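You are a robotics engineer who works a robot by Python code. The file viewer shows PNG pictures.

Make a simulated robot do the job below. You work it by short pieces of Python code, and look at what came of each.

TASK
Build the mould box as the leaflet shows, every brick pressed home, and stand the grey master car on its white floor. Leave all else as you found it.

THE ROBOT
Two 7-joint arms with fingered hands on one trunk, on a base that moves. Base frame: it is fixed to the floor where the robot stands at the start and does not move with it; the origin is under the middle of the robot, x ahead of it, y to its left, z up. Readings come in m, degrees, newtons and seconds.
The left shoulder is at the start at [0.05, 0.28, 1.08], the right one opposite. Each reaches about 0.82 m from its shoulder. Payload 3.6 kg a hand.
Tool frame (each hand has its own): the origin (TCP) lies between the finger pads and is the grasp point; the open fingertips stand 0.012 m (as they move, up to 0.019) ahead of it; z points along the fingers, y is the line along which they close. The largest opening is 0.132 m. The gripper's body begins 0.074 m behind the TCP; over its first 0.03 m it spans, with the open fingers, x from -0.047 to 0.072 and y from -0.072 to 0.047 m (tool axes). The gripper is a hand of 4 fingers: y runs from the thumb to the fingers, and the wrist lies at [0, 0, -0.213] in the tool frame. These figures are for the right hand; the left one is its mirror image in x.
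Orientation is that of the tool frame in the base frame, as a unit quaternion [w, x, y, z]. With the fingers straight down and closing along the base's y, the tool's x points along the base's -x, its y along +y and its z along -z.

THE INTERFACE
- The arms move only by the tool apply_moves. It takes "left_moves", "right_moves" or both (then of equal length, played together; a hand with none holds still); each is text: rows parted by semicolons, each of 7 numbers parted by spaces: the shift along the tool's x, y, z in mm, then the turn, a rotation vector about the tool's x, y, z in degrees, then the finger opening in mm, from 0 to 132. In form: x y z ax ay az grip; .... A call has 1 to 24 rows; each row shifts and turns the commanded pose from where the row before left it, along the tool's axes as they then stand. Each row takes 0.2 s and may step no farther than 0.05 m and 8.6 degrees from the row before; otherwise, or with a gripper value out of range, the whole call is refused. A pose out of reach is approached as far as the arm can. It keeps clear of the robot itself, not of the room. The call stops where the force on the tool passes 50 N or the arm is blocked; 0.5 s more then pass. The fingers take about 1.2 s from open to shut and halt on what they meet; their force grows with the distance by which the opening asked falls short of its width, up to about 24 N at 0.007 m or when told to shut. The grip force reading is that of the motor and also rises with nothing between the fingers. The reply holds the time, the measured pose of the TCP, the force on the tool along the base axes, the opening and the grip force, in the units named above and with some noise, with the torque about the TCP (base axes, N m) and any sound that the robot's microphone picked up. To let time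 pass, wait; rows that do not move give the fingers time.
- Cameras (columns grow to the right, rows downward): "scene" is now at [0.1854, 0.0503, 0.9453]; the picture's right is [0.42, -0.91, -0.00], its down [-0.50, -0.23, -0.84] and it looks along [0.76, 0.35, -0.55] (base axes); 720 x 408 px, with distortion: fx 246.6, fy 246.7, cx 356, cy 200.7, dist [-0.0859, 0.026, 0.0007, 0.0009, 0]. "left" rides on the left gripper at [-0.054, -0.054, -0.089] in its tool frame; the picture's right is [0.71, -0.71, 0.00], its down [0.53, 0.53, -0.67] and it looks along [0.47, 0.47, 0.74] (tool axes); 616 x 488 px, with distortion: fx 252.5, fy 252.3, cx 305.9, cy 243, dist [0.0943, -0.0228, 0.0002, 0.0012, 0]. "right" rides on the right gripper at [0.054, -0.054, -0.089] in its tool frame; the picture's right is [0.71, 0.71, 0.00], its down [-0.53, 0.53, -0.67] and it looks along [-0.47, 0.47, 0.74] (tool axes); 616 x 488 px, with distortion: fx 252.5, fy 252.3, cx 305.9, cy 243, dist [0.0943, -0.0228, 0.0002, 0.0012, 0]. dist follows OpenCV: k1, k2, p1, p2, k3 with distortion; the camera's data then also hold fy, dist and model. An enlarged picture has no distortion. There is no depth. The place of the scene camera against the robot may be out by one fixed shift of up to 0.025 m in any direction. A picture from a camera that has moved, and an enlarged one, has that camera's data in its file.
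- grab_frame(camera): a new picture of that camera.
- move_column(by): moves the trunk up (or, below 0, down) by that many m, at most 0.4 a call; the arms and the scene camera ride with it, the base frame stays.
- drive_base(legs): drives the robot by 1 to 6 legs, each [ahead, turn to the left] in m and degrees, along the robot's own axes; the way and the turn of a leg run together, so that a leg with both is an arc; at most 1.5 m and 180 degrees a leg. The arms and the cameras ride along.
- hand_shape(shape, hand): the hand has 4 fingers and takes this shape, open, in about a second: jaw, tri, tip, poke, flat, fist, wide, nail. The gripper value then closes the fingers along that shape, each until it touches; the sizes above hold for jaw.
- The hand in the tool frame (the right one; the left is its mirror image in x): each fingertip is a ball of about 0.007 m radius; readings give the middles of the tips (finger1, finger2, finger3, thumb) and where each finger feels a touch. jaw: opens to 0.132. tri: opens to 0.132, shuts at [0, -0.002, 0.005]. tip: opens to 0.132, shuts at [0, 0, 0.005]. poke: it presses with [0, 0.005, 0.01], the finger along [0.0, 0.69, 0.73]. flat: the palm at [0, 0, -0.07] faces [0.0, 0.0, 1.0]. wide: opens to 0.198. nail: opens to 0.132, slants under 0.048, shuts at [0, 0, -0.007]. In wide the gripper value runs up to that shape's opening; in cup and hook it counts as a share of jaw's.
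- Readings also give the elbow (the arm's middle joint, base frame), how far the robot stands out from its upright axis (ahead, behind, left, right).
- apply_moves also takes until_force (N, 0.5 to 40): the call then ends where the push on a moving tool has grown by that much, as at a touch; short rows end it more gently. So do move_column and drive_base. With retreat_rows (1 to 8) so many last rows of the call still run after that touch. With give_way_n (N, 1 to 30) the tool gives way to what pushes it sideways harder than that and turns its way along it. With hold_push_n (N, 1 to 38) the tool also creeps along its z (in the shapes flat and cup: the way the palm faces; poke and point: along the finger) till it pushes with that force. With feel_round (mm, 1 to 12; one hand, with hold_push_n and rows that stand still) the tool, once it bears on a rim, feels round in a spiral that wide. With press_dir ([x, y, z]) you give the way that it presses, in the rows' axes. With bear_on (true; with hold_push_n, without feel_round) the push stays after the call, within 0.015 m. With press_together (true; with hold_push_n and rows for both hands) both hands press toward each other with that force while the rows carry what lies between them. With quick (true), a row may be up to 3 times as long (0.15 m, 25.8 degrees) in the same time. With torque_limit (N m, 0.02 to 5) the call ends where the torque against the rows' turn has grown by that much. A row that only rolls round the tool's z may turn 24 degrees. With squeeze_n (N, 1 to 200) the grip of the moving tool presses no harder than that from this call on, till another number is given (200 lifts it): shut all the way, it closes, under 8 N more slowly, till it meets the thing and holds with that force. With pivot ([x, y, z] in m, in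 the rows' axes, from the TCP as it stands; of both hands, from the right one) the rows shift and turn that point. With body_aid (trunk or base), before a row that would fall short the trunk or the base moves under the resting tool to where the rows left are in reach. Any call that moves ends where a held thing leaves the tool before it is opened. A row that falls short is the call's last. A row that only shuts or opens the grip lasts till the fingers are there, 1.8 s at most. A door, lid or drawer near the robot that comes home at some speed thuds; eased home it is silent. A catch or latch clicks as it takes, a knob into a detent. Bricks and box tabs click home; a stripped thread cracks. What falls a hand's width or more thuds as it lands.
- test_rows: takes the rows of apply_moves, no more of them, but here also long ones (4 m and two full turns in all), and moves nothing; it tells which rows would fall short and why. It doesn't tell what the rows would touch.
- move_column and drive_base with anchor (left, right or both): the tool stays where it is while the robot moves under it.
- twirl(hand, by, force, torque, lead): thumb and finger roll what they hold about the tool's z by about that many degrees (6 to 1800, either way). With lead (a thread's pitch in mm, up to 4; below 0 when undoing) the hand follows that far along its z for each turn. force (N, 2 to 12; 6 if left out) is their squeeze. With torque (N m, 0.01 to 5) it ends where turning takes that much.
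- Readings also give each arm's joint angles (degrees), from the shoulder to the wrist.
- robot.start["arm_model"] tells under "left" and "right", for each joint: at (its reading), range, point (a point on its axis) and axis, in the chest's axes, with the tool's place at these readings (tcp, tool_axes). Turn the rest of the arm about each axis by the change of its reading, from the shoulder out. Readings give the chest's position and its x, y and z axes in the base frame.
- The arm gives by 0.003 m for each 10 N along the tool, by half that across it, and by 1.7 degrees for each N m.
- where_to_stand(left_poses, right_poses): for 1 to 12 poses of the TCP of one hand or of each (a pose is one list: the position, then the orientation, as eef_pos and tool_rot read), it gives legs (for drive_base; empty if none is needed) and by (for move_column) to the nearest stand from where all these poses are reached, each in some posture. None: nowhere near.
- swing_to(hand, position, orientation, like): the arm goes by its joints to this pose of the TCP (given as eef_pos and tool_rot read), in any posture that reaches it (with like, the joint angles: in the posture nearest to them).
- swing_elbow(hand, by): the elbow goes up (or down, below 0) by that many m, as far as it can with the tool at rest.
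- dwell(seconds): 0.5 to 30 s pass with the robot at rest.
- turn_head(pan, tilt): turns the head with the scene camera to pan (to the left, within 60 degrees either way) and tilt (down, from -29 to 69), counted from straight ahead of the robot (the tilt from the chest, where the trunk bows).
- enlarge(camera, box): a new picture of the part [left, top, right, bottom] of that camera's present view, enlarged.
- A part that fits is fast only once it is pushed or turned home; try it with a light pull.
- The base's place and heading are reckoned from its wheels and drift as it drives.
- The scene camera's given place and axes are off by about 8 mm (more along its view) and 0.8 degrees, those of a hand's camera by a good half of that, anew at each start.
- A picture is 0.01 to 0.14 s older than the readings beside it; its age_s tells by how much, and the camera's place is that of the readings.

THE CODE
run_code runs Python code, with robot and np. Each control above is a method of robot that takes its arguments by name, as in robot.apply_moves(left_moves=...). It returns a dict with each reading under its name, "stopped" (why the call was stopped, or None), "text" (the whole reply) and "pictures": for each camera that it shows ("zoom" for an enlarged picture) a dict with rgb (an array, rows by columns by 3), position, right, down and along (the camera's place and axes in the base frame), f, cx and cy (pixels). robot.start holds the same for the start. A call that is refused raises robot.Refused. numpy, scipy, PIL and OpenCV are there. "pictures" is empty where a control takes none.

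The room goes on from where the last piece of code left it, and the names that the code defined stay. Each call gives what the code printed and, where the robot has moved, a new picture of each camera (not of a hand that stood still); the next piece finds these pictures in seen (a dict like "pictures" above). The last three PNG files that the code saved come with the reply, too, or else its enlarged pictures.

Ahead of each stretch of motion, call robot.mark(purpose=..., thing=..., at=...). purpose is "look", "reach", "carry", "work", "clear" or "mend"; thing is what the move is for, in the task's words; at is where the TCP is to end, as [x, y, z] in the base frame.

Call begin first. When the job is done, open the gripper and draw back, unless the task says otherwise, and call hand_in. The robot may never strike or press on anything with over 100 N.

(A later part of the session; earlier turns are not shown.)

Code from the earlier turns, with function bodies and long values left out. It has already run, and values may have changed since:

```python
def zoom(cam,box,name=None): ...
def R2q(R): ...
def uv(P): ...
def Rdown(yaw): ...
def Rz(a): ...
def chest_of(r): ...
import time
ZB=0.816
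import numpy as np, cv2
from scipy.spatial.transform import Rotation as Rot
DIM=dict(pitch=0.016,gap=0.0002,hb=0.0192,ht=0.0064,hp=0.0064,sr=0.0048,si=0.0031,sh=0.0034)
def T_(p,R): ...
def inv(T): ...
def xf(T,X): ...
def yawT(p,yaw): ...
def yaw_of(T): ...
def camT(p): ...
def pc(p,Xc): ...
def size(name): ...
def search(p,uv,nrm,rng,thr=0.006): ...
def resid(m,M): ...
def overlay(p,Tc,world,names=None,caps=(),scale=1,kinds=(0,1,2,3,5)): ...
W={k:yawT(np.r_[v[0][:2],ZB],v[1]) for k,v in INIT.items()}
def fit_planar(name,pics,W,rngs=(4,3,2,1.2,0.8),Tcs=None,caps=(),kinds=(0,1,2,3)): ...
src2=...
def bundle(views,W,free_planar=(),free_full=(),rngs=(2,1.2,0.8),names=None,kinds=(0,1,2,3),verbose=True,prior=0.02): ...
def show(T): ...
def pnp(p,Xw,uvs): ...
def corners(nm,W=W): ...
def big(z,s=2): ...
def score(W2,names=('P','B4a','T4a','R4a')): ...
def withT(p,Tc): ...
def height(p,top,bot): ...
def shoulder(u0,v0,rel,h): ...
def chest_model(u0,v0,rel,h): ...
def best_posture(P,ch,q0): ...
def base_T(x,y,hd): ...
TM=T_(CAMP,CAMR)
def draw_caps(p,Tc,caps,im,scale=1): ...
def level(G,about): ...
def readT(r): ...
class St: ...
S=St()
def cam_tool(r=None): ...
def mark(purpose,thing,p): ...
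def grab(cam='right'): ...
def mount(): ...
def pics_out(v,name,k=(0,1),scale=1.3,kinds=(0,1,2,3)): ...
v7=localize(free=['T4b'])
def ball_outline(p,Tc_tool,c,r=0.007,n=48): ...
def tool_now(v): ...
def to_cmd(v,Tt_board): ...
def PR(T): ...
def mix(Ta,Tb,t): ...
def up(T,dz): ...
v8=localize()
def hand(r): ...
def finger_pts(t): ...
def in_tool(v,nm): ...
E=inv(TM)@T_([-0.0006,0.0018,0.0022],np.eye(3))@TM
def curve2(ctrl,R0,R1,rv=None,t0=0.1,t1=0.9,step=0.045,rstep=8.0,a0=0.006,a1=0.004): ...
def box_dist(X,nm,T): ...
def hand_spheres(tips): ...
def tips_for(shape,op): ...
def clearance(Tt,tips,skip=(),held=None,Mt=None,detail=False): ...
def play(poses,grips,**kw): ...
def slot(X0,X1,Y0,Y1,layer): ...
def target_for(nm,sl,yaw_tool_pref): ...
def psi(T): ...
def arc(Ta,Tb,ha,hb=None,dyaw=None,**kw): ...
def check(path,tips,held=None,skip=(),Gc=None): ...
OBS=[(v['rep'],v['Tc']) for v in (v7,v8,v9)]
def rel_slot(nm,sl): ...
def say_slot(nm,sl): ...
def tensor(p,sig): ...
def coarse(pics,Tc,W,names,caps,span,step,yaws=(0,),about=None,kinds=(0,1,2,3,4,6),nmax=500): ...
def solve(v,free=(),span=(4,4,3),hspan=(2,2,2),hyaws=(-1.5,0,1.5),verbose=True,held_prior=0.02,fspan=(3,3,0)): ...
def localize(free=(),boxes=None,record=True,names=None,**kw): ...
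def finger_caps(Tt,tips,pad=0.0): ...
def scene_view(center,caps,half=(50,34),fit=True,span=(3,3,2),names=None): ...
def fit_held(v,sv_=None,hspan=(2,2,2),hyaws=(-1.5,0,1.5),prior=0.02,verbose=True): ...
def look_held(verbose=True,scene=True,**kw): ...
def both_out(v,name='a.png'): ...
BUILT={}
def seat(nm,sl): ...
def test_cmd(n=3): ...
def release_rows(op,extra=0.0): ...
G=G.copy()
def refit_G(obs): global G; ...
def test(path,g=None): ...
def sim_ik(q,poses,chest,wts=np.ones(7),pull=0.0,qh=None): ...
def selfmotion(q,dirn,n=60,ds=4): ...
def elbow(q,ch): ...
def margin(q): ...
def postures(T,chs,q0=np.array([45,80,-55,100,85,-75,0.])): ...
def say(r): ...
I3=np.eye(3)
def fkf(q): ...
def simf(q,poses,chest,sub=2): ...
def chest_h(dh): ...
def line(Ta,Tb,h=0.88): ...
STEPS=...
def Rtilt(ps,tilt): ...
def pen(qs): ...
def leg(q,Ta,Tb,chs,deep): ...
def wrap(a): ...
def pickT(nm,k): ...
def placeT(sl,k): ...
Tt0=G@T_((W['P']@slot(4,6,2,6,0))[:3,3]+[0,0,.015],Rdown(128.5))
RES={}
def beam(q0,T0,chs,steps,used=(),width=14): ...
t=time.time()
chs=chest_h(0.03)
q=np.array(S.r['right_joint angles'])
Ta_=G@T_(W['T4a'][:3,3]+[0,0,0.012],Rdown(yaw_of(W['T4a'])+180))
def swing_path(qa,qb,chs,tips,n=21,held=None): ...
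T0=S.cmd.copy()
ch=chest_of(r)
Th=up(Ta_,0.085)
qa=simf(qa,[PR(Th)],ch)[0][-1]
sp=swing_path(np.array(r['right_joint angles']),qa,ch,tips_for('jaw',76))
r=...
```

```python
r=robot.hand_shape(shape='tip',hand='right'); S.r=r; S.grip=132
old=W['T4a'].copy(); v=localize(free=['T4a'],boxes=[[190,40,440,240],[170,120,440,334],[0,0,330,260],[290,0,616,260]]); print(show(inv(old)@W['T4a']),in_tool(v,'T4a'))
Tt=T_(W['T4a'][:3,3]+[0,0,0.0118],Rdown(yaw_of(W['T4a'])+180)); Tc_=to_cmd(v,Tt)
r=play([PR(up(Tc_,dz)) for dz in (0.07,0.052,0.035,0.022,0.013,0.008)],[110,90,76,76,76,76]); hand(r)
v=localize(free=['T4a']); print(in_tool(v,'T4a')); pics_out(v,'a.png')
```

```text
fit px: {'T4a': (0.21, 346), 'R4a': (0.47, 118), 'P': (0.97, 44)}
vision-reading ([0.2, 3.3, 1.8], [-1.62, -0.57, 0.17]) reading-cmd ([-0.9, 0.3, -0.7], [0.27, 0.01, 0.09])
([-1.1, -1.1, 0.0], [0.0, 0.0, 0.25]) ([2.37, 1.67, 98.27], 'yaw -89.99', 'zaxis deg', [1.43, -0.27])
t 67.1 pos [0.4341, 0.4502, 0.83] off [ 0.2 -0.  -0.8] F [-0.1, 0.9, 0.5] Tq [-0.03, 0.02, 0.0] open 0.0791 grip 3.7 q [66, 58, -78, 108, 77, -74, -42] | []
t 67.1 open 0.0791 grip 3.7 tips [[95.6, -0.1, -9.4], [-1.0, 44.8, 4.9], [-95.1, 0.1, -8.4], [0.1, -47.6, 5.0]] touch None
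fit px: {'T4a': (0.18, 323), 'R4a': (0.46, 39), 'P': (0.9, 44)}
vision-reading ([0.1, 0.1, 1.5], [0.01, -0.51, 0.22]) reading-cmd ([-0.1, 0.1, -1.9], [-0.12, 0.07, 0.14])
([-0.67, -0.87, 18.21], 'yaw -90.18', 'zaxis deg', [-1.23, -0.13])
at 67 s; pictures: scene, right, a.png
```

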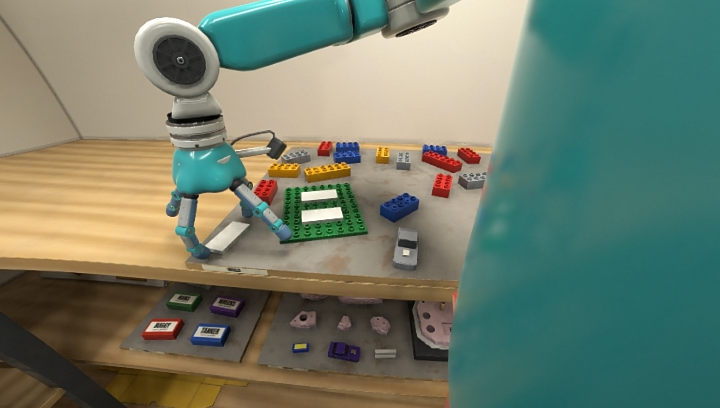

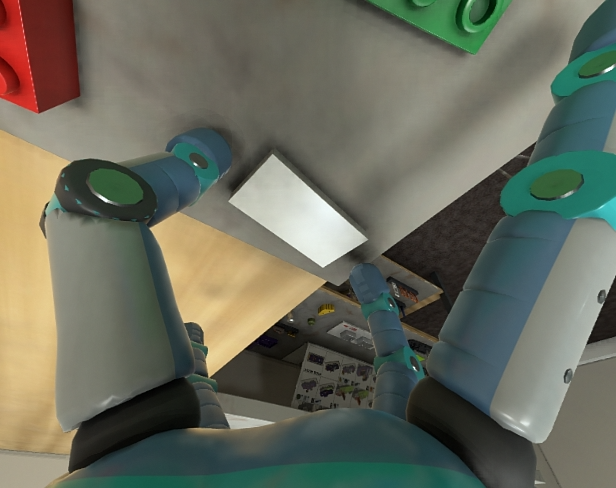

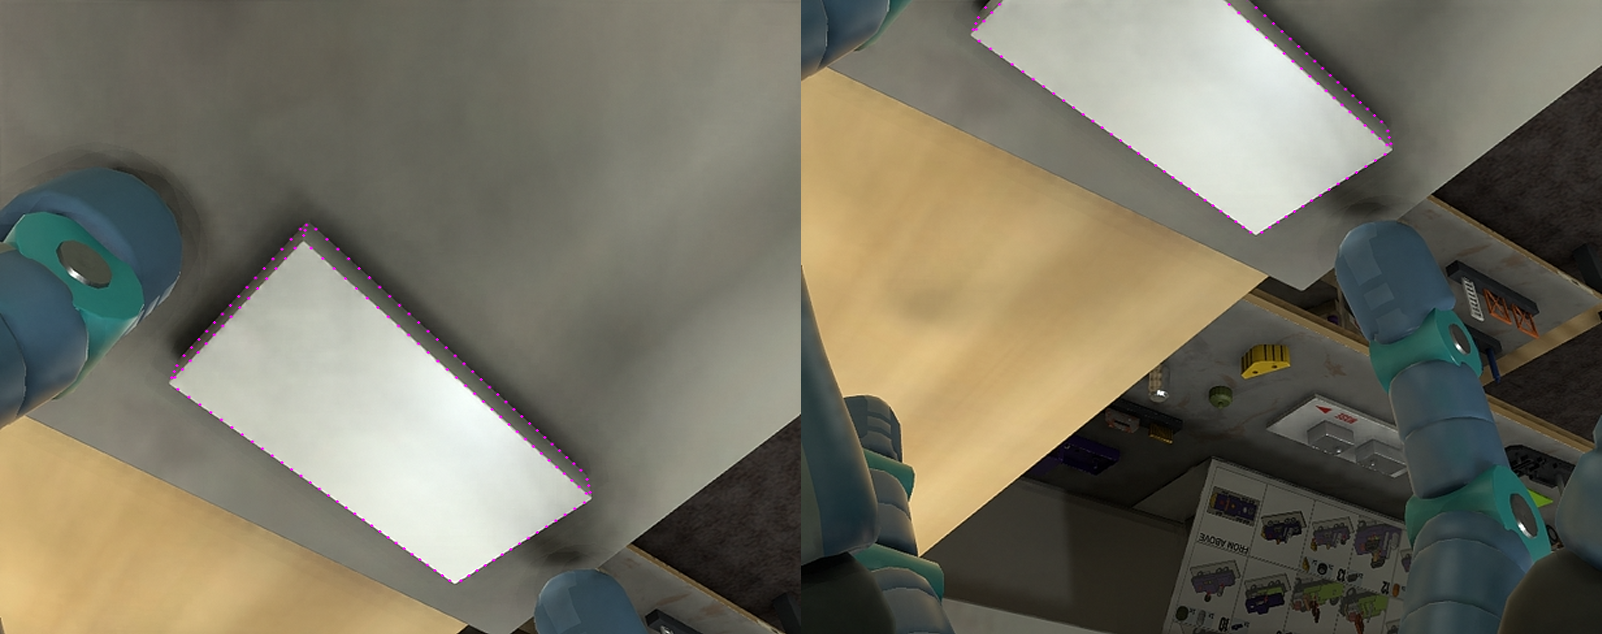

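```python
src2b=src2.replace("def bundle(views,W,free_planar=(),free_full=(),","def bundle(views,W,free_planar=(),free_full=(),free_4=(),").replace("        sc=np.array","        for nm in free_4: idx[nm]=slice(n,n+4);n+=4\n        sc=np.array").replace("if len(v)==3 else v)","if len(v)==3 else np.r_[v[0],v[1],v[2],0,0,v[3]] if len(v)==4 else v)").replace("list(free_planar)+list(free_full)}","list(free_planar)+list(free_full)+list(free_4)}")
exec(src2b)
# mount tilt from the sharp views of the level plate
good=[o for o in OBS if np.linalg.norm(o[1][:2,3]-W['P'][:2,3])<0.13]+[(v7['rep'],v7['Tc']),(v8['rep'],v8['Tc'])]
ers=[]
for rep,Tc in good:
    zb_cam=Tc[2,:3]; zr_cam=(rep@E)[2,:3]; ers.append(np.degrees(mount()[:3,:3]@np.cross(zb_cam,zr_cam)))
ers=np.array(ers); print(ers.round(2)[:, :2].T, np.median(ers,0))
Mt_old=mount(); Rfix=Rot.from_rotvec(np.radians(np.median(ers,0))).as_matrix()
Mn=Mt_old.copy(); Mn[:3,:3]=Rfix@Mt_old[:3,:3]
ref=np.array([0,0,0.009]); Mn[:3,3]=ref-Rfix@(ref-Mt_old[:3,3]); E=inv(TM)@Mn
print('after',np.median([np.degrees(mount()[:3,:3]@np.cross(Tc[2,:3],(rep@E)[2,:3])) for rep,Tc in good],0),show(mount()))
def look_part(nm,span=(4,4,2),verbose=True):
    full=grab('right'); rep=camT(full); Tc=inv(G)@rep@E
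    _,_,s=size(nm); bx=xf(W[nm],np.array([[x,y,z] for x in (-s[0]/2,s[0]/2) for y in (-s[1]/2,s[1]/2) for z in (0,s[2]+.004)])); uvs=pc(full,xf(inv(Tc),bx))
    lo=np.maximum(uvs.min(0)-18,0); hi=np.minimum(uvs.max(0)+18,[616,488])
    v=dict(pics=[zoom('right',[int(lo[0]),int(lo[1]),int(hi[0]),int(hi[1])])],Tc=Tc,rep=rep,full=full,names=[nm],free=False,tips=S.r['right_fingertips'])
    v['caps']=finger_caps(tool_now(v),v['tips']); old=W[nm].copy()
    D,s=coarse(v['pics'],Tc,W,[nm],v['caps'],span,0.8,yaws=(-1.5,0,1.5),about=W[nm][:3,3]); W[nm]=D@W[nm]
    bundle([v],W,free_4=[nm],rngs=(1.3,0.8,0.45),kinds=(0,1,2,3,4,6),verbose=verbose)
    d=W[nm][:3,3]-old[:3,3]; W[nm][:3,3]-=d; v['Tc']=T_(-d,I3)@v['Tc']; v['caps']=finger_caps(tool_now(v),v['tips'])
    if verbose: print(nm,'seen off by',np.round(d*1e3,1),'yaw %.2f'%wrap(yaw_of(W[nm])-yaw_of(old)),'in tool',in_tool(v,nm))
    return v
W['T4a']=old; v=look_part('T4a')
Tt=T_(W['T4a'][:3,3]+[0,0,0.0110],Rdown(yaw_of(W['T4a'])+180)); Tc_=to_cmd(v,Tt); print(show(Tc_))
r=play([PR(up(Tc_,dz)) for dz in (0.004,0.002,0.0007,-0.0005)],76,until_force=2.5); hand(r)
v=look_part('T4a')
```

```text
[[-0.21 -0.04 -0.12 -0.01 -0.04 -0.18 -0.14 -0.05 -0.01  0.22  0.5  -0.16
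  -0.09]
 [-0.38  0.06 -0.38 -0.26 -0.26 -0.26 -0.24 -0.3  -0.18  1.7   0.09 -0.33
  -0.33]] [-0.0456 -0.2594 -0.0005]
after [-0.     -0.     -0.0001] ([53.8, -52.3, -86.5], [-39.88, -16.76, 42.96])
fit px: {'T4a': (0.08, 116)}
T4a seen off by [-0.3 -1.9 -1.1] yaw 0.06 in tool ([-0.42, -1.06, 17.72], 'yaw -89.94', 'zaxis deg', [-1.33, 0.36])
([434.6, 451.3, 824.1], [-140.58, 112.2, 0.04])
t 68.0 pos [0.4351, 0.451, 0.825] off [ 0.5 -0.3  1.4] F [0.2, 0.0, 1.0] Tq [-0.02, 0.1, 0.0] open 0.0753 grip 0.0 q [66, 57, -79, 106, 77, -74, -43] | ['right_touch: [-, [-0.0005, 0.0448, 0.0132], -, -]']
t 68.0 open 0.0753 grip 0.0 tips [[95.5, -0.1, -9.2], [0.3, 44.1, 4.9], [-95.7, -0.3, -9.1], [0.0, -45.2, 5.0]] touch [None, [-0.0005, 0.0448, 0.0132], None, None]
fit px: {'T4a': (0.05, 117)}
T4a seen off by [-1.2 -2.6  0.6] yaw 0.03 in tool ([0.06, 0.58, 11.95], 'yaw -89.93', 'zaxis deg', [-0.06, 0.1])
at 68 s; pictures: scene, right, 319_zoom.png, 322_zoom.png
```

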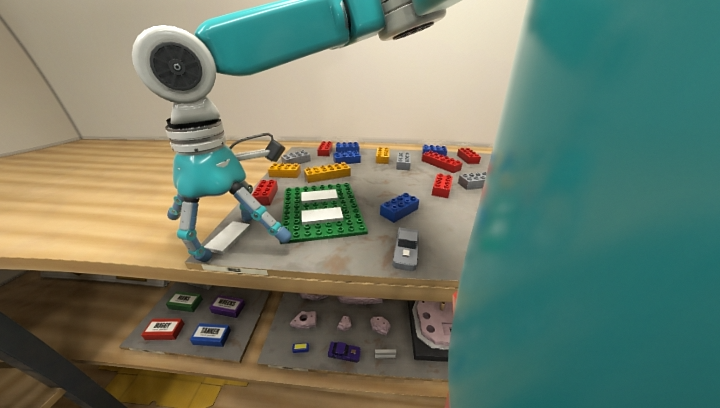

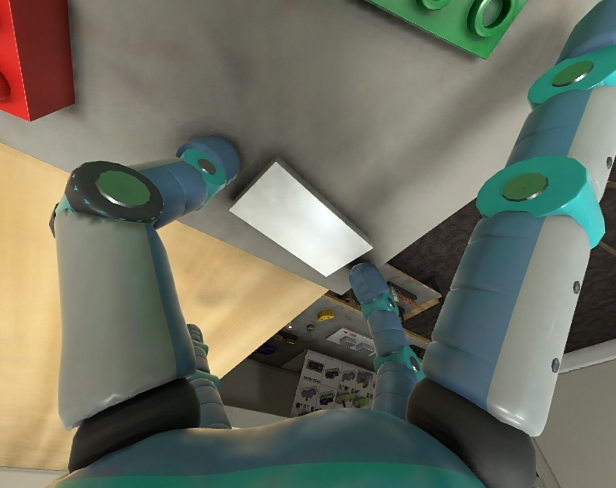

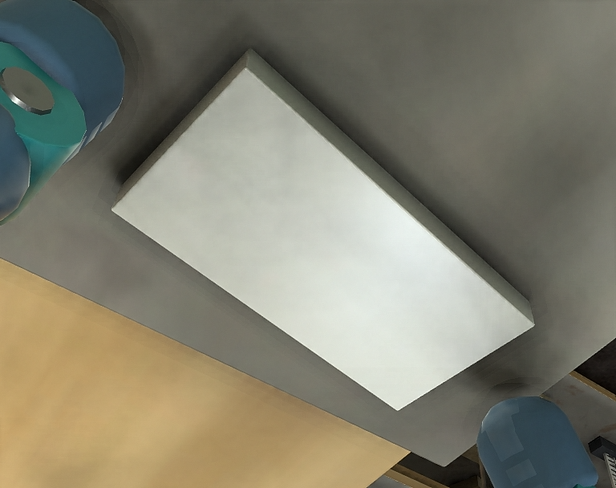

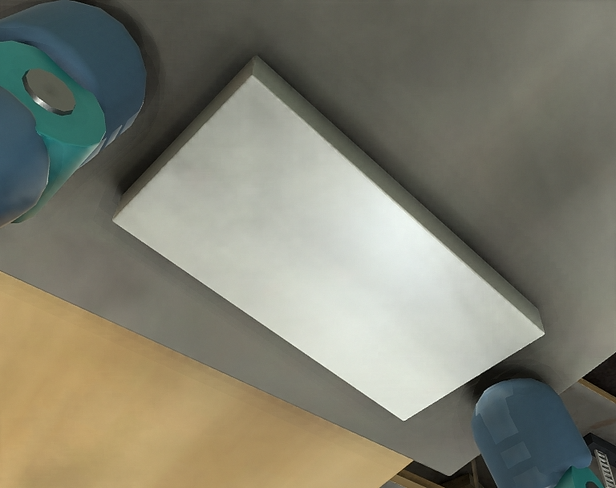

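```python
r=play([PR(S.cmd)]*3,0,squeeze_n=8); hand(r)
```

```text
t 69.3 pos [0.4346, 0.4511, 0.8252] off [-0.  -0.2  1.6] F [0.6, 0.4, 4.0] Tq [0.01, 0.0, -0.02] open 0.0597 grip 7.6 q [66, 56, -79, 106, 77, -74, -43] | ['right_mean force: [-0.24, 0.14, 2.18]', 'right_touch: [-, [0.0003, 0.0328, 0.007], -, [-0.0002, -0.0311, 0.0071]]']
t 69.3 open 0.0597 grip 7.6 tips [[91.6, 0.7, -5.2], [0.0, 37.0, 4.8], [-91.8, -0.3, -5.8], [-0.1, -35.2, 5.8]] touch [None, [0.0003, 0.0328, 0.007], None, [-0.0002, -0.0311, 0.0071]]
at 69 s; pictures: scene, right
```

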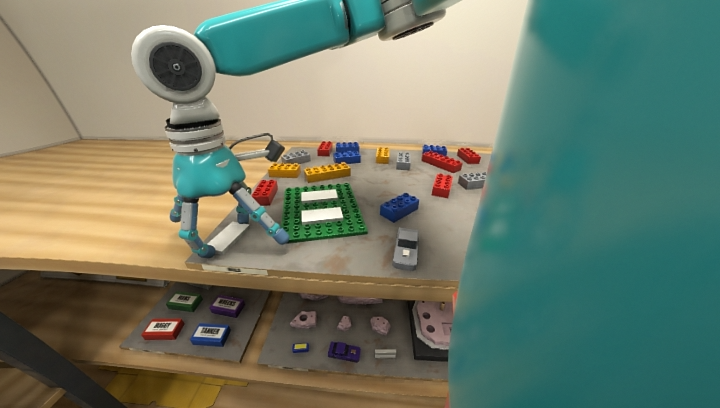

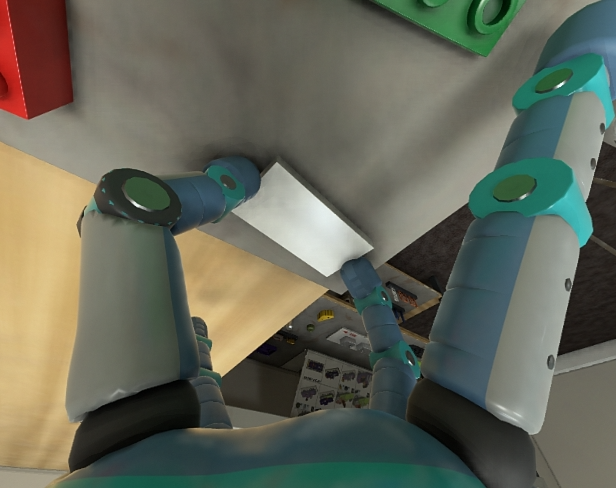

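```python
def plate_from(obs):
    """move the plate (and what is built) in the map to where the arm's readings put it"""
    Ts=[inv(G)@rep@E@inv(Tc)@P0 for rep,Tc,P0 in obs]; c=np.mean([T[:3,3] for T in Ts],0)
    W['P']=yawT([c[0],c[1],ZB],np.mean([yaw_of(T) for T in Ts]))
    for k,sl in BUILT.items(): W[k]=W['P']@sl
PO=[(o[0],o[1],W['P'].copy()) for o in OBS[-7:-2]]; oldP=W['P'].copy(); P_START=W['P'].copy()
plate_from(PO[-3:]); print('plate',show(inv(oldP)@W['P']))
S.held='T4a'; S.Mh=inv(mount())@T_([0,0.0008,0.013],Rz(-90)@np.diag([1.,-1,-1]))
SL=slot(4,6,2,6,0); Th=G@up(target_for('T4a',SL,128),0.011)
mark('carry','white tile',Th[:3,3]-[0,0,.011])
r=play([PR(up(S.cmd,dz)) for dz in (0.004,0.009,0.015)],0); hand(r)
tc=r.get('right_touch'); ok=tc and tc[1] and tc[3] and r['right_opening']>0.045
if ok:
    path=arc(S.cmd,Th,0.865,0.87,a0=0.012)+[PR(Th)]; print(check(path,r['right_fingertips'],'T4a'))
    r=play(path,0); hand(r)
    v=look_held(hspan=(1.8,1.8,3)); say_slot('T4a',SL); both_out(v)
```

```text
plate ([1.2, -1.0, 0.0], [0.0, 0.0, -0.06])
t 70.4 pos [0.4341, 0.4518, 0.8384] off [-0.5  0.5 -0.2] F [0.3, 0.5, 0.1] Tq [0.01, 0.01, 0.02] open 0.0504 grip 8.6 q [67, 57, -78, 107, 79, -76, -43] | ['right_touch: [-, [-0.0002, 0.0305, 0.0116], -, [-0.0004, -0.0314, 0.0119]]']
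t 70.4 open 0.0504 grip 8.6 tips [[82.1, 0.3, 2.0], [0.8, 32.5, 5.0], [-80.3, -0.2, 2.0], [0.1, -29.3, 5.4]] touch [None, [-0.0002, 0.0305, 0.0116], None, [-0.0004, -0.0314, 0.0119]]
[(22.7, 'P'), (29.7, 'P'), (32.0, 'P'), (29.0, 'P'), (21.5, 'R4a'), (22.7, 'R4a'), (27.4, 'T4c'), (25.3, 'T4b'), (20.1, 'T4b'), (10.2, 'T4b'), (4.6, 'T4b'), (4.6, 'T4b')]
t 73.0 pos [0.5597, 0.3693, 0.8424] off [ 0.5  0.3 -0.3] F [0.2, -0.4, 1.0] Tq [0.02, 0.02, -0.02] open 0.0507 grip 8.0 q [56, 83, -75, 121, 79, -68, 10] | ['right_touch: [-, [0.0007, 0.0318, 0.0121], -, [0.0013, -0.0317, 0.0119]]']
t 73.0 open 0.0507 grip 8.0 tips [[75.7, 0.0, 4.2], [0.8, 32.5, 5.0], [-76.0, 0.0, 4.6], [0.1, -29.3, 5.4]] touch [None, [0.0007, 0.0318, 0.0121], None, [0.0013, -0.0317, 0.0119]]
fit px: {'P': (0.71, 1544), 'T4b': (0.26, 88), 'T4c': (0.84, 186)}
fit px: {'T4a': (0.25, 173)}
held moved by ([2.0, -1.5, -0.0], [0.44, 0.83, 0.18])
vision-cmd ([-3.9, -3.7, -1.6], [-0.25, -0.64, -0.07]) in tool ([1.49, -1.21, 13.02], 'yaw -90.18', 'zaxis deg', [0.44, -0.83])
T4a vs slot: mm [-2.61  6.72  9.43] yaw 0.12 tilt [-0.23  0.79]
at 73 s; pictures: scene, right, a.png
```

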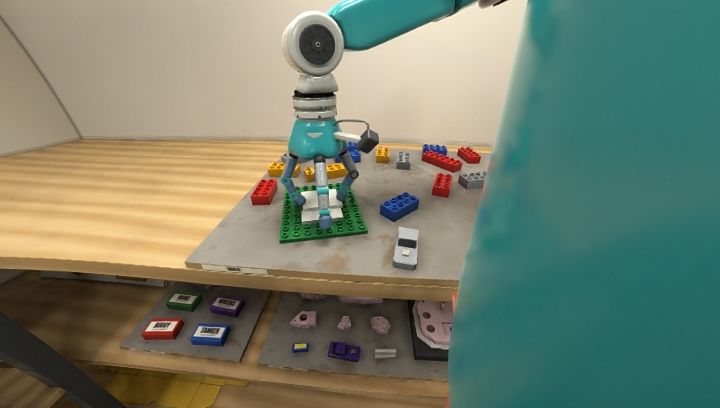

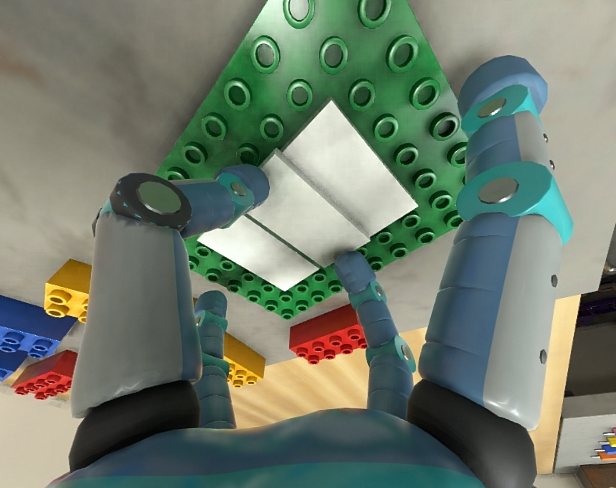

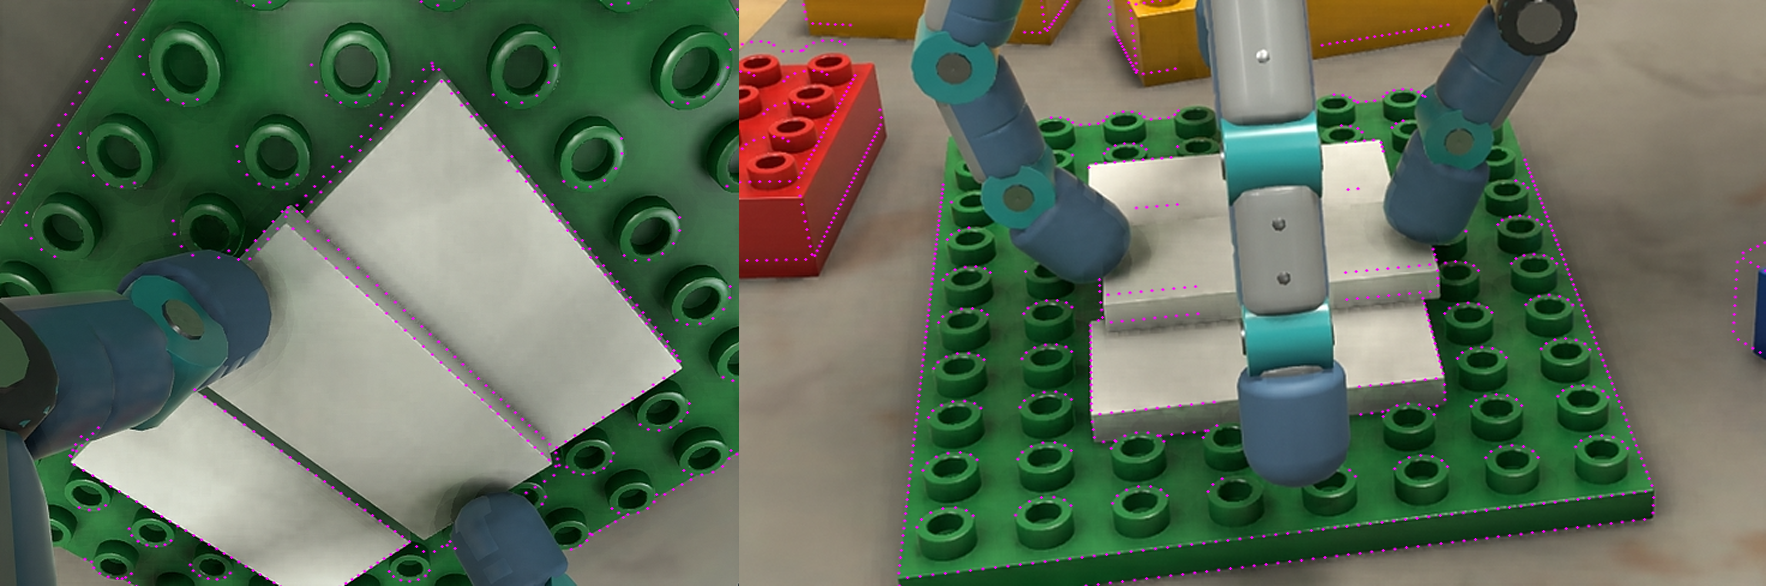

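```python
OBS.pop()
def solve_held(v,span=(5,5,2),verbose=True,scene=True,**kw):
    nm=S.held; v['Tc']=inv(G)@v['rep']@E
    def upd(): v['caps']=finger_caps(tool_now(v),v['tips']); W[nm]=v['Tc']@S.Mh
    near=[k for k in W if k=='P' or k in BUILT]; upd()
    D,s=coarse(v['pics'],v['Tc'],W,near,v['caps'],span,1.0,nmax=350); v['Tc']=inv(D)@v['Tc']; upd()
    D2,s2=coarse(v['pics'],v['Tc'],W,near,v['caps'],(1.5,1.5,1.5),0.5,yaws=(-.5,0,.5),about=W[nm][:3,3],nmax=350); v['Tc']=inv(D2)@v['Tc']; upd()
    if verbose: print('coarse',np.round(D[:3,3]*1e3,1),round(s,3),round(s2,3))
    u=dict(v,names=near); bundle([u],W,rngs=(0.9,0.6,0.4),kinds=(0,1,2,3,4,6),verbose=verbose); v['Tc']=u['Tc']; upd()
    v['sv']=scene_view(W[nm][:3,3]*.6+W['P'][:3,3]*.4,v['caps'],names=near) if scene else None
    fit_held(v,v['sv'],verbose=verbose,**kw)
    if verbose: print('vision-cmd',show(T_((G@tool_now(v))[:3,3]-S.cmd[:3,3],(G@tool_now(v))[:3,:3]@S.cmd[:3,:3].T)),'in tool',in_tool(v,nm))
    return v
def look_held(**kw):
    full=grab('right'); boxes=[[170,70,440,284],[170,190,440,404],[0,0,330,260],[290,0,616,260]]
    v=dict(pics=[zoom('right',b) for b in boxes],rep=camT(full),full=full,tips=S.r['right_fingertips'])
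    solve_held(v,**kw); PO.append((v['rep'],v['Tc'].copy(),W['P'].copy())); return v
S.Mh=inv(mount())@T_([0,0.0003,0.016],Rz(-90)@np.diag([1.,-1,-1]))
solve_held(v,hspan=(1.2,1.2,1.2)); say_slot('T4a',SL); both_out(v)
```

```text
coarse [4. 5. 0.] 0.561 0.797
fit px: {'P': (0.37, 1759), 'T4b': (0.11, 165), 'T4c': (0.07, 199)}
fit px: {'T4a': (0.16, 185)}
held moved by ([0.9, -0.5, -1.0], [-2.19, -0.2, -0.19])
vision-cmd ([-3.1, -4.5, -1.1], [-0.03, 0.05, 0.43]) in tool ([0.52, -0.57, 17.01], 'yaw -89.81', 'zaxis deg', [-2.19, 0.2])
T4a vs slot: mm [-2.99  5.75  5.91] yaw 0.24 tilt [ 0.21 -2.24]
at 73 s; pictures: a.png
```

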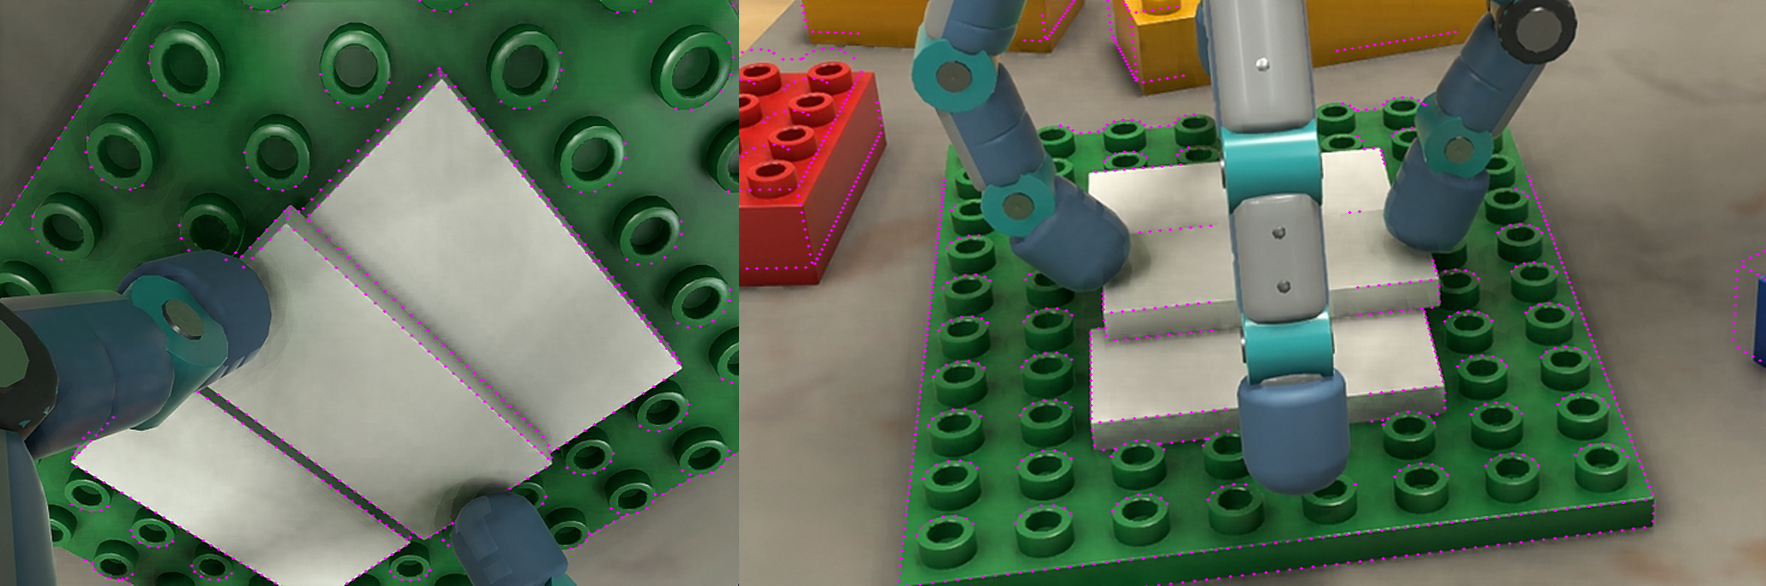

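```python
PO=[(v['rep'],v['Tc'].copy(),W['P'].copy())]
def shift_cmd(nm,sl,z=None,k=1.0,yaw=True):
    """commanded pose that removes the held part's sideways and yaw error"""
    D=rel_slot(nm,sl); d=-(G@W['P']@sl)[:3,:3]@np.r_[D[:2,3]*k,0 if z is None else D[2,3]-z]
    T=S.cmd.copy(); c=(S.cmd@mount()@S.Mh)[:3,3]
    if yaw: Rk=Rz(-yaw_of(D)*k); T=T_(c-Rk@c,Rk)@T
    T[:3,3]+=d; return T
T1_=shift_cmd('T4a',SL,z=0.0075)
r=play([PR(mix(S.cmd,T1_,.15)@T_([0,0,-0.0015],I3)),PR(mix(S.cmd,T1_,.7)@T_([0,0,-0.0005],I3)),PR(T1_),PR(T1_)],0); hand(r)
plate_from(PO[-1:])
v=look_held(span=(3,3,2),hspan=(.6,.6,.6),hyaws=(0,)); say_slot('T4a',SL); both_out(v)
```

```text
t 74.1 pos [0.5615, 0.375, 0.8443] off [-0.4  0.1  0. ] F [-0.7, -0.5, 0.7] Tq [-0.01, 0.0, 0.0] open 0.0507 grip 8.3 q [56, 83, -74, 120, 80, -69, 9] | ['right_touch: [-, [0.0011, 0.0313, 0.0127], -, [0.0002, -0.0321, 0.0122]]']
t 74.1 open 0.0507 grip 8.3 tips [[75.7, 0.0, 4.2], [0.8, 32.5, 5.0], [-76.0, 0.0, 4.6], [0.1, -29.3, 5.4]] touch [None, [0.0011, 0.0313, 0.0127], None, [0.0002, -0.0321, 0.0122]]
coarse [-1.  0.  0.] 0.647 0.804
fit px: {'P': (0.37, 1734), 'T4b': (0.11, 77), 'T4c': (0.09, 280)}
fit px: {'T4a': (0.13, 198)}
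held moved by ([-0.0, 0.1, -0.1], [0.93, 0.03, 0.05])
vision-cmd ([-0.0, 0.6, -0.8], [-0.15, 0.1, 0.06]) in tool ([0.42, -0.53, 17.09], 'yaw -89.86', 'zaxis deg', [-1.26, 0.18])
T4a vs slot: mm [0.14 0.42 7.71] yaw -0.19 tilt [ 0.23 -1.43]
at 74 s; pictures: scene, right, a.png
```

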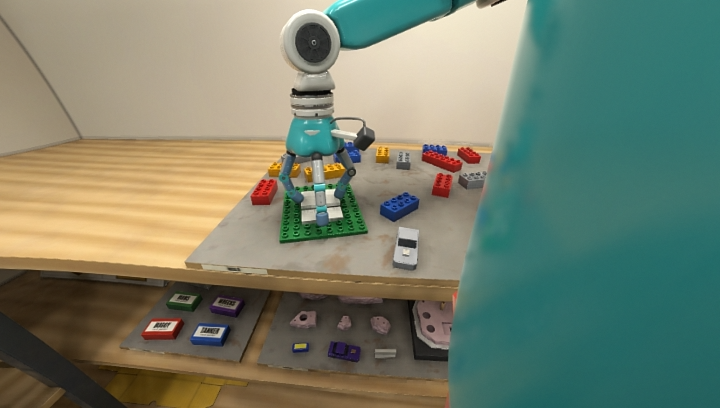

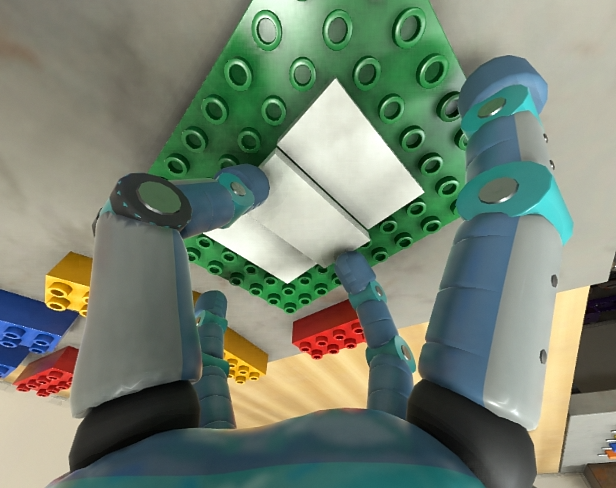

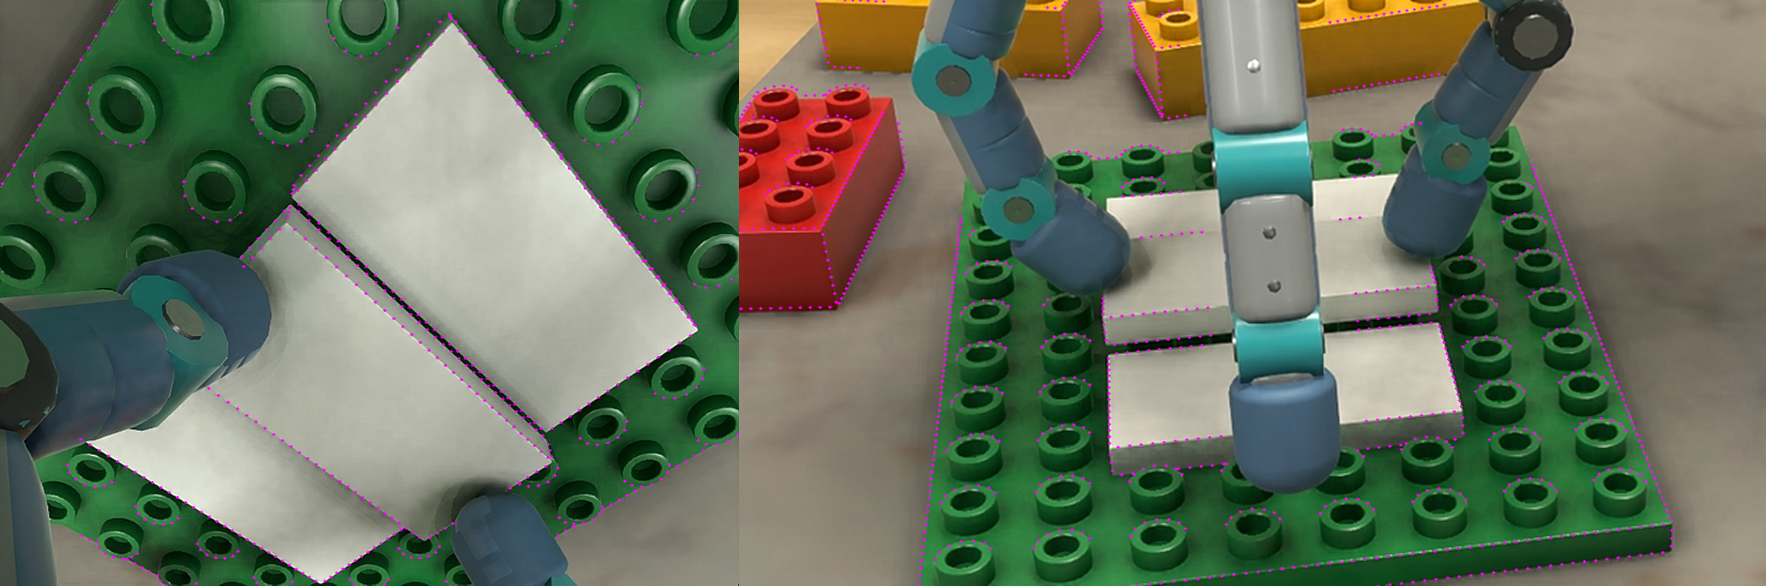

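```python
T1_=shift_cmd('T4a',SL,z=0.0,k=0.8)
mark('work','white tile',T1_[:3,3])
r=play([PR(up(T1_,dz)) for dz in (0.0068,0.0055,0.0042,0.003,0.0018,0.0006)],0,until_force=3.5)
v=look_held(span=(3,3,2),hspan=(.6,.6,.6),hyaws=(0,)); say_slot('T4a',SL); both_out(v)
```

```text
t 75.8 pos [0.5623, 0.3762, 0.8387] off [0.1 1.2 1.6] F [0.9, -0.3, 0.2] Tq [0.01, 0.0, -0.02] open 0.0338 grip 8.1 q [56, 82, -75, 119, 79, -68, 9] | ['stopped in row 6 (right hand): the held thing left the tool; the commanded pose is now the measured one']
coarse [ 3. -2. -1.] 0.426 0.766
fit px: {'P': (0.38, 1603), 'T4b': (0.12, 59), 'T4c': (0.2, 265)}
fit px: {'T4a': (0.15, 99)}
held moved by ([-0.0, -0.0, 0.0], [1.49, 0.29, 0.0])
vision-cmd ([-3.6, 5.4, 0.3], [-0.11, 0.1, 0.11]) in tool ([0.46, -0.49, 17.08], 'yaw -89.86', 'zaxis deg', [0.23, -0.11])
T4a vs slot: mm [ 6.08 -0.1   3.23] yaw 0.02 tilt [-0.09  0.09]
at 76 s; pictures: scene, right, a.png
```

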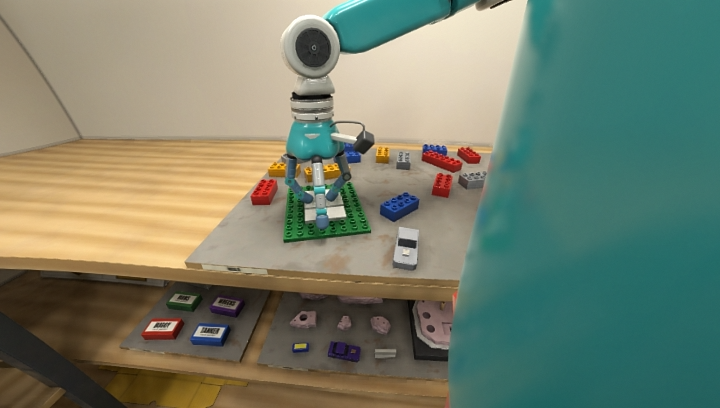

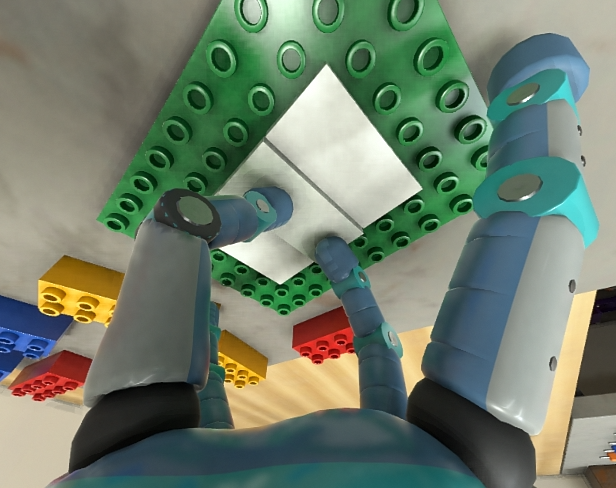

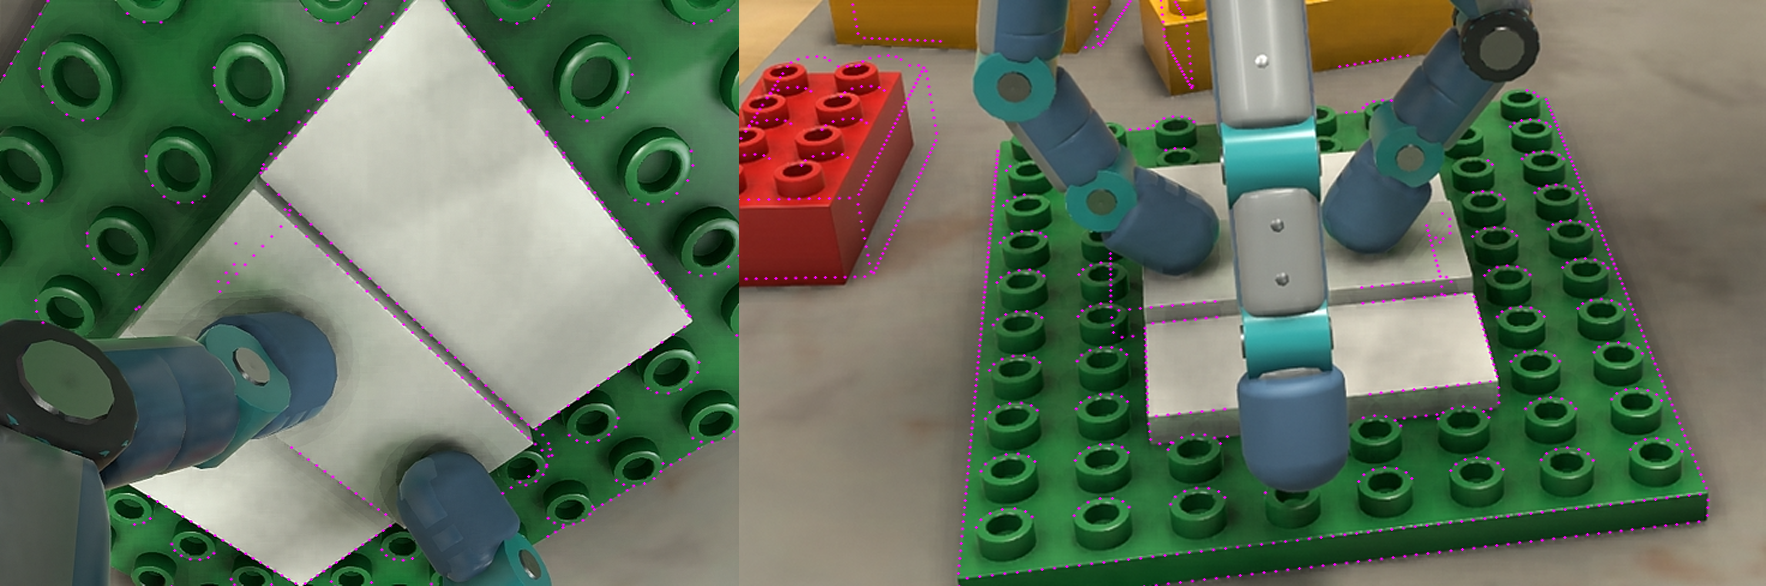

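```python
S.held=None; W['T4a']=up(W['P']@SL,0.0032)
vs_=[dict(pics=v['pics'][:2],Tc=v['Tc'],caps=v['caps'],free=False,names=['T4a']),dict(v['sv'],free=False,names=['T4a'])]
bundle(vs_,W,free_full=['T4a'],rngs=(1.5,.8,.45)); say_slot('T4a',SL); hand(S.r)
S.cmd=readT(S.r); S.cmd[:3,3]=test_cmd(4)
Tt=T_(W['T4a'][:3,3]+[0,0,DIM['ht']+0.012],Rdown(psi(tool_now(v)))); Tc_=to_cmd(v,Tt); print(show(inv(S.cmd)@Tc_))
plate_from(PO[-1:]); W['T4a']=up(W['P']@SL,0.0032)
mark('work','white tile',Tc_[:3,3]-[0,0,.003])
r=play([PR(up(mix(S.cmd,Tc_,.3),.002)),PR(up(mix(S.cmd,Tc_,.8),.0025)),PR(up(Tc_,.002)),PR(up(Tc_,.001))],3,squeeze_n=200); hand(r)
```

```text
fit px: {'T4a': (0.18, 126)}
T4a vs slot: mm [-0.05 -0.05  3.33] yaw 0.01 tilt [-0.13  0.1 ]
t 75.8 open 0.0338 grip 8.1 tips [[75.7, 0.0, 4.2], [0.6, 14.5, 1.3], [-75.1, 0.0, 4.3], [-0.4, -16.0, 2.2]] touch None
([0.6, -6.6, -1.4], [-0.02, -0.14, -0.0])
t 77.4 pos [0.5666, 0.371, 0.8413] off [ 0.4  0.7 -1.6] F [0.5, 0.1, -0.3] Tq [-0.04, 0.0, -0.01] open 0.0038 grip 0.1 q [55, 84, -75, 120, 80, -68, 9] | []
t 77.4 open 0.0038 grip 0.1 tips [[94.4, 0.3, -6.1], [-0.4, 3.4, 2.7], [-93.0, 0.3, -5.5], [-0.5, -6.7, 4.1]] touch None
at 77 s; pictures: scene, right
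```

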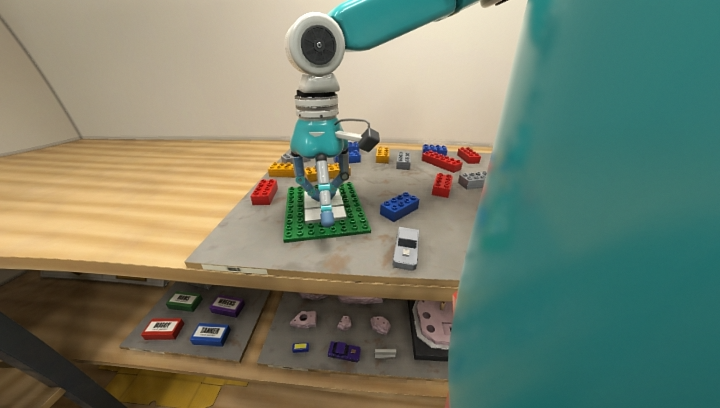

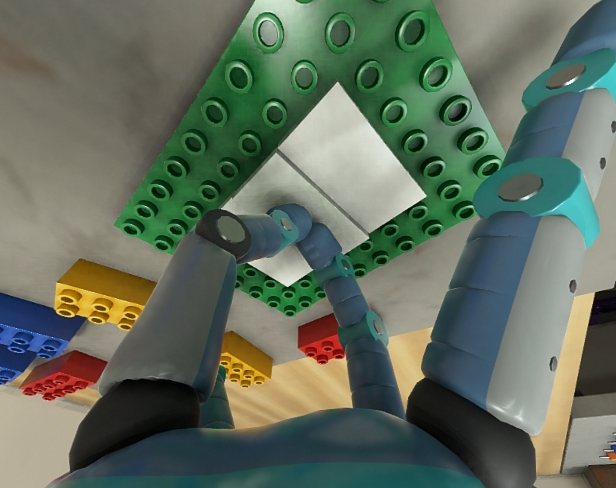

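```python
r=play([PR(S.cmd)]*8,3,hold_push_n=25); hand(r)
def look_built(nm,sl,z0=0.0):
    full=grab('right'); boxes=[[170,70,440,284],[170,190,440,404],[0,0,330,260],[290,0,616,260]]
    v=dict(pics=[zoom('right',b) for b in boxes],rep=camT(full),full=full,tips=S.r['right_fingertips'])
    S.held=nm; S.Mh=inv(inv(G)@v['rep']@E)@up(W['P']@sl,z0); v['Tc']=inv(G)@v['rep']@E
    v['caps']=finger_caps(tool_now(v),v['tips']); near=[k for k in W if k=='P' or k in BUILT]; W[nm]=up(W['P']@sl,z0)
    D,s=coarse(v['pics'],v['Tc'],W,near,v['caps'],(4,4,2),1.0,nmax=350); v['Tc']=inv(D)@v['Tc']
    u=dict(v,names=near); bundle([u],W,rngs=(1.2,0.7,0.4),kinds=(0,1,2,3,4,6)); v['Tc']=u['Tc']; v['caps']=finger_caps(tool_now(v),v['tips'])
    S.Mh=inv(v['Tc'])@W[nm]; v['sv']=scene_view(W[nm][:3,3]*.6+W['P'][:3,3]*.4,v['caps'],names=near,span=(6,6,2))
    fit_held(v,v['sv'],hspan=(.6,.6,3.6),hyaws=(0,)); S.held=None; PO.append((v['rep'],v['Tc'].copy(),W['P'].copy())); say_slot(nm,sl); return v
v=look_built('T4a',SL); both_out(v)
```

```text
t 79.5 pos [0.566, 0.371, 0.8363] off [-0.2  0.7 -6.6] F [0.3, -3.5, 24.4] Tq [-0.09, -0.07, 0.01] open 0.0038 grip 0.1 q [55, 83, -75, 120, 79, -68, 9] | ['right_mean force: [0.14, -2.09, 19.41]', 'right_touch: [-, [0.0008, 0.0052, 0.0121], -, [0.0017, -0.0071, 0.0122]]', 'heard: click']
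t 79.5 open 0.0038 grip 0.1 tips [[92.5, 0.1, -4.4], [-0.4, 6.7, 4.1], [-92.8, -0.5, -5.5], [-0.5, -6.7, 4.1]] touch [None, [0.0008, 0.0052, 0.0121], None, [0.0017, -0.0071, 0.0122]]
fit px: {'P': (0.37, 1731), 'T4b': (0.09, 61), 'T4c': (0.15, 291)}
fit px: {'T4a': (0.1, 127)}
held moved by ([-0.0, 0.0, 0.0], [0.27, 0.01, 0.01])
T4a vs slot: mm [-0.01  0.03  0.05] yaw 0.01 tilt [ 0.01 -0.27]
at 79 s; pictures: scene, right, a.png
```

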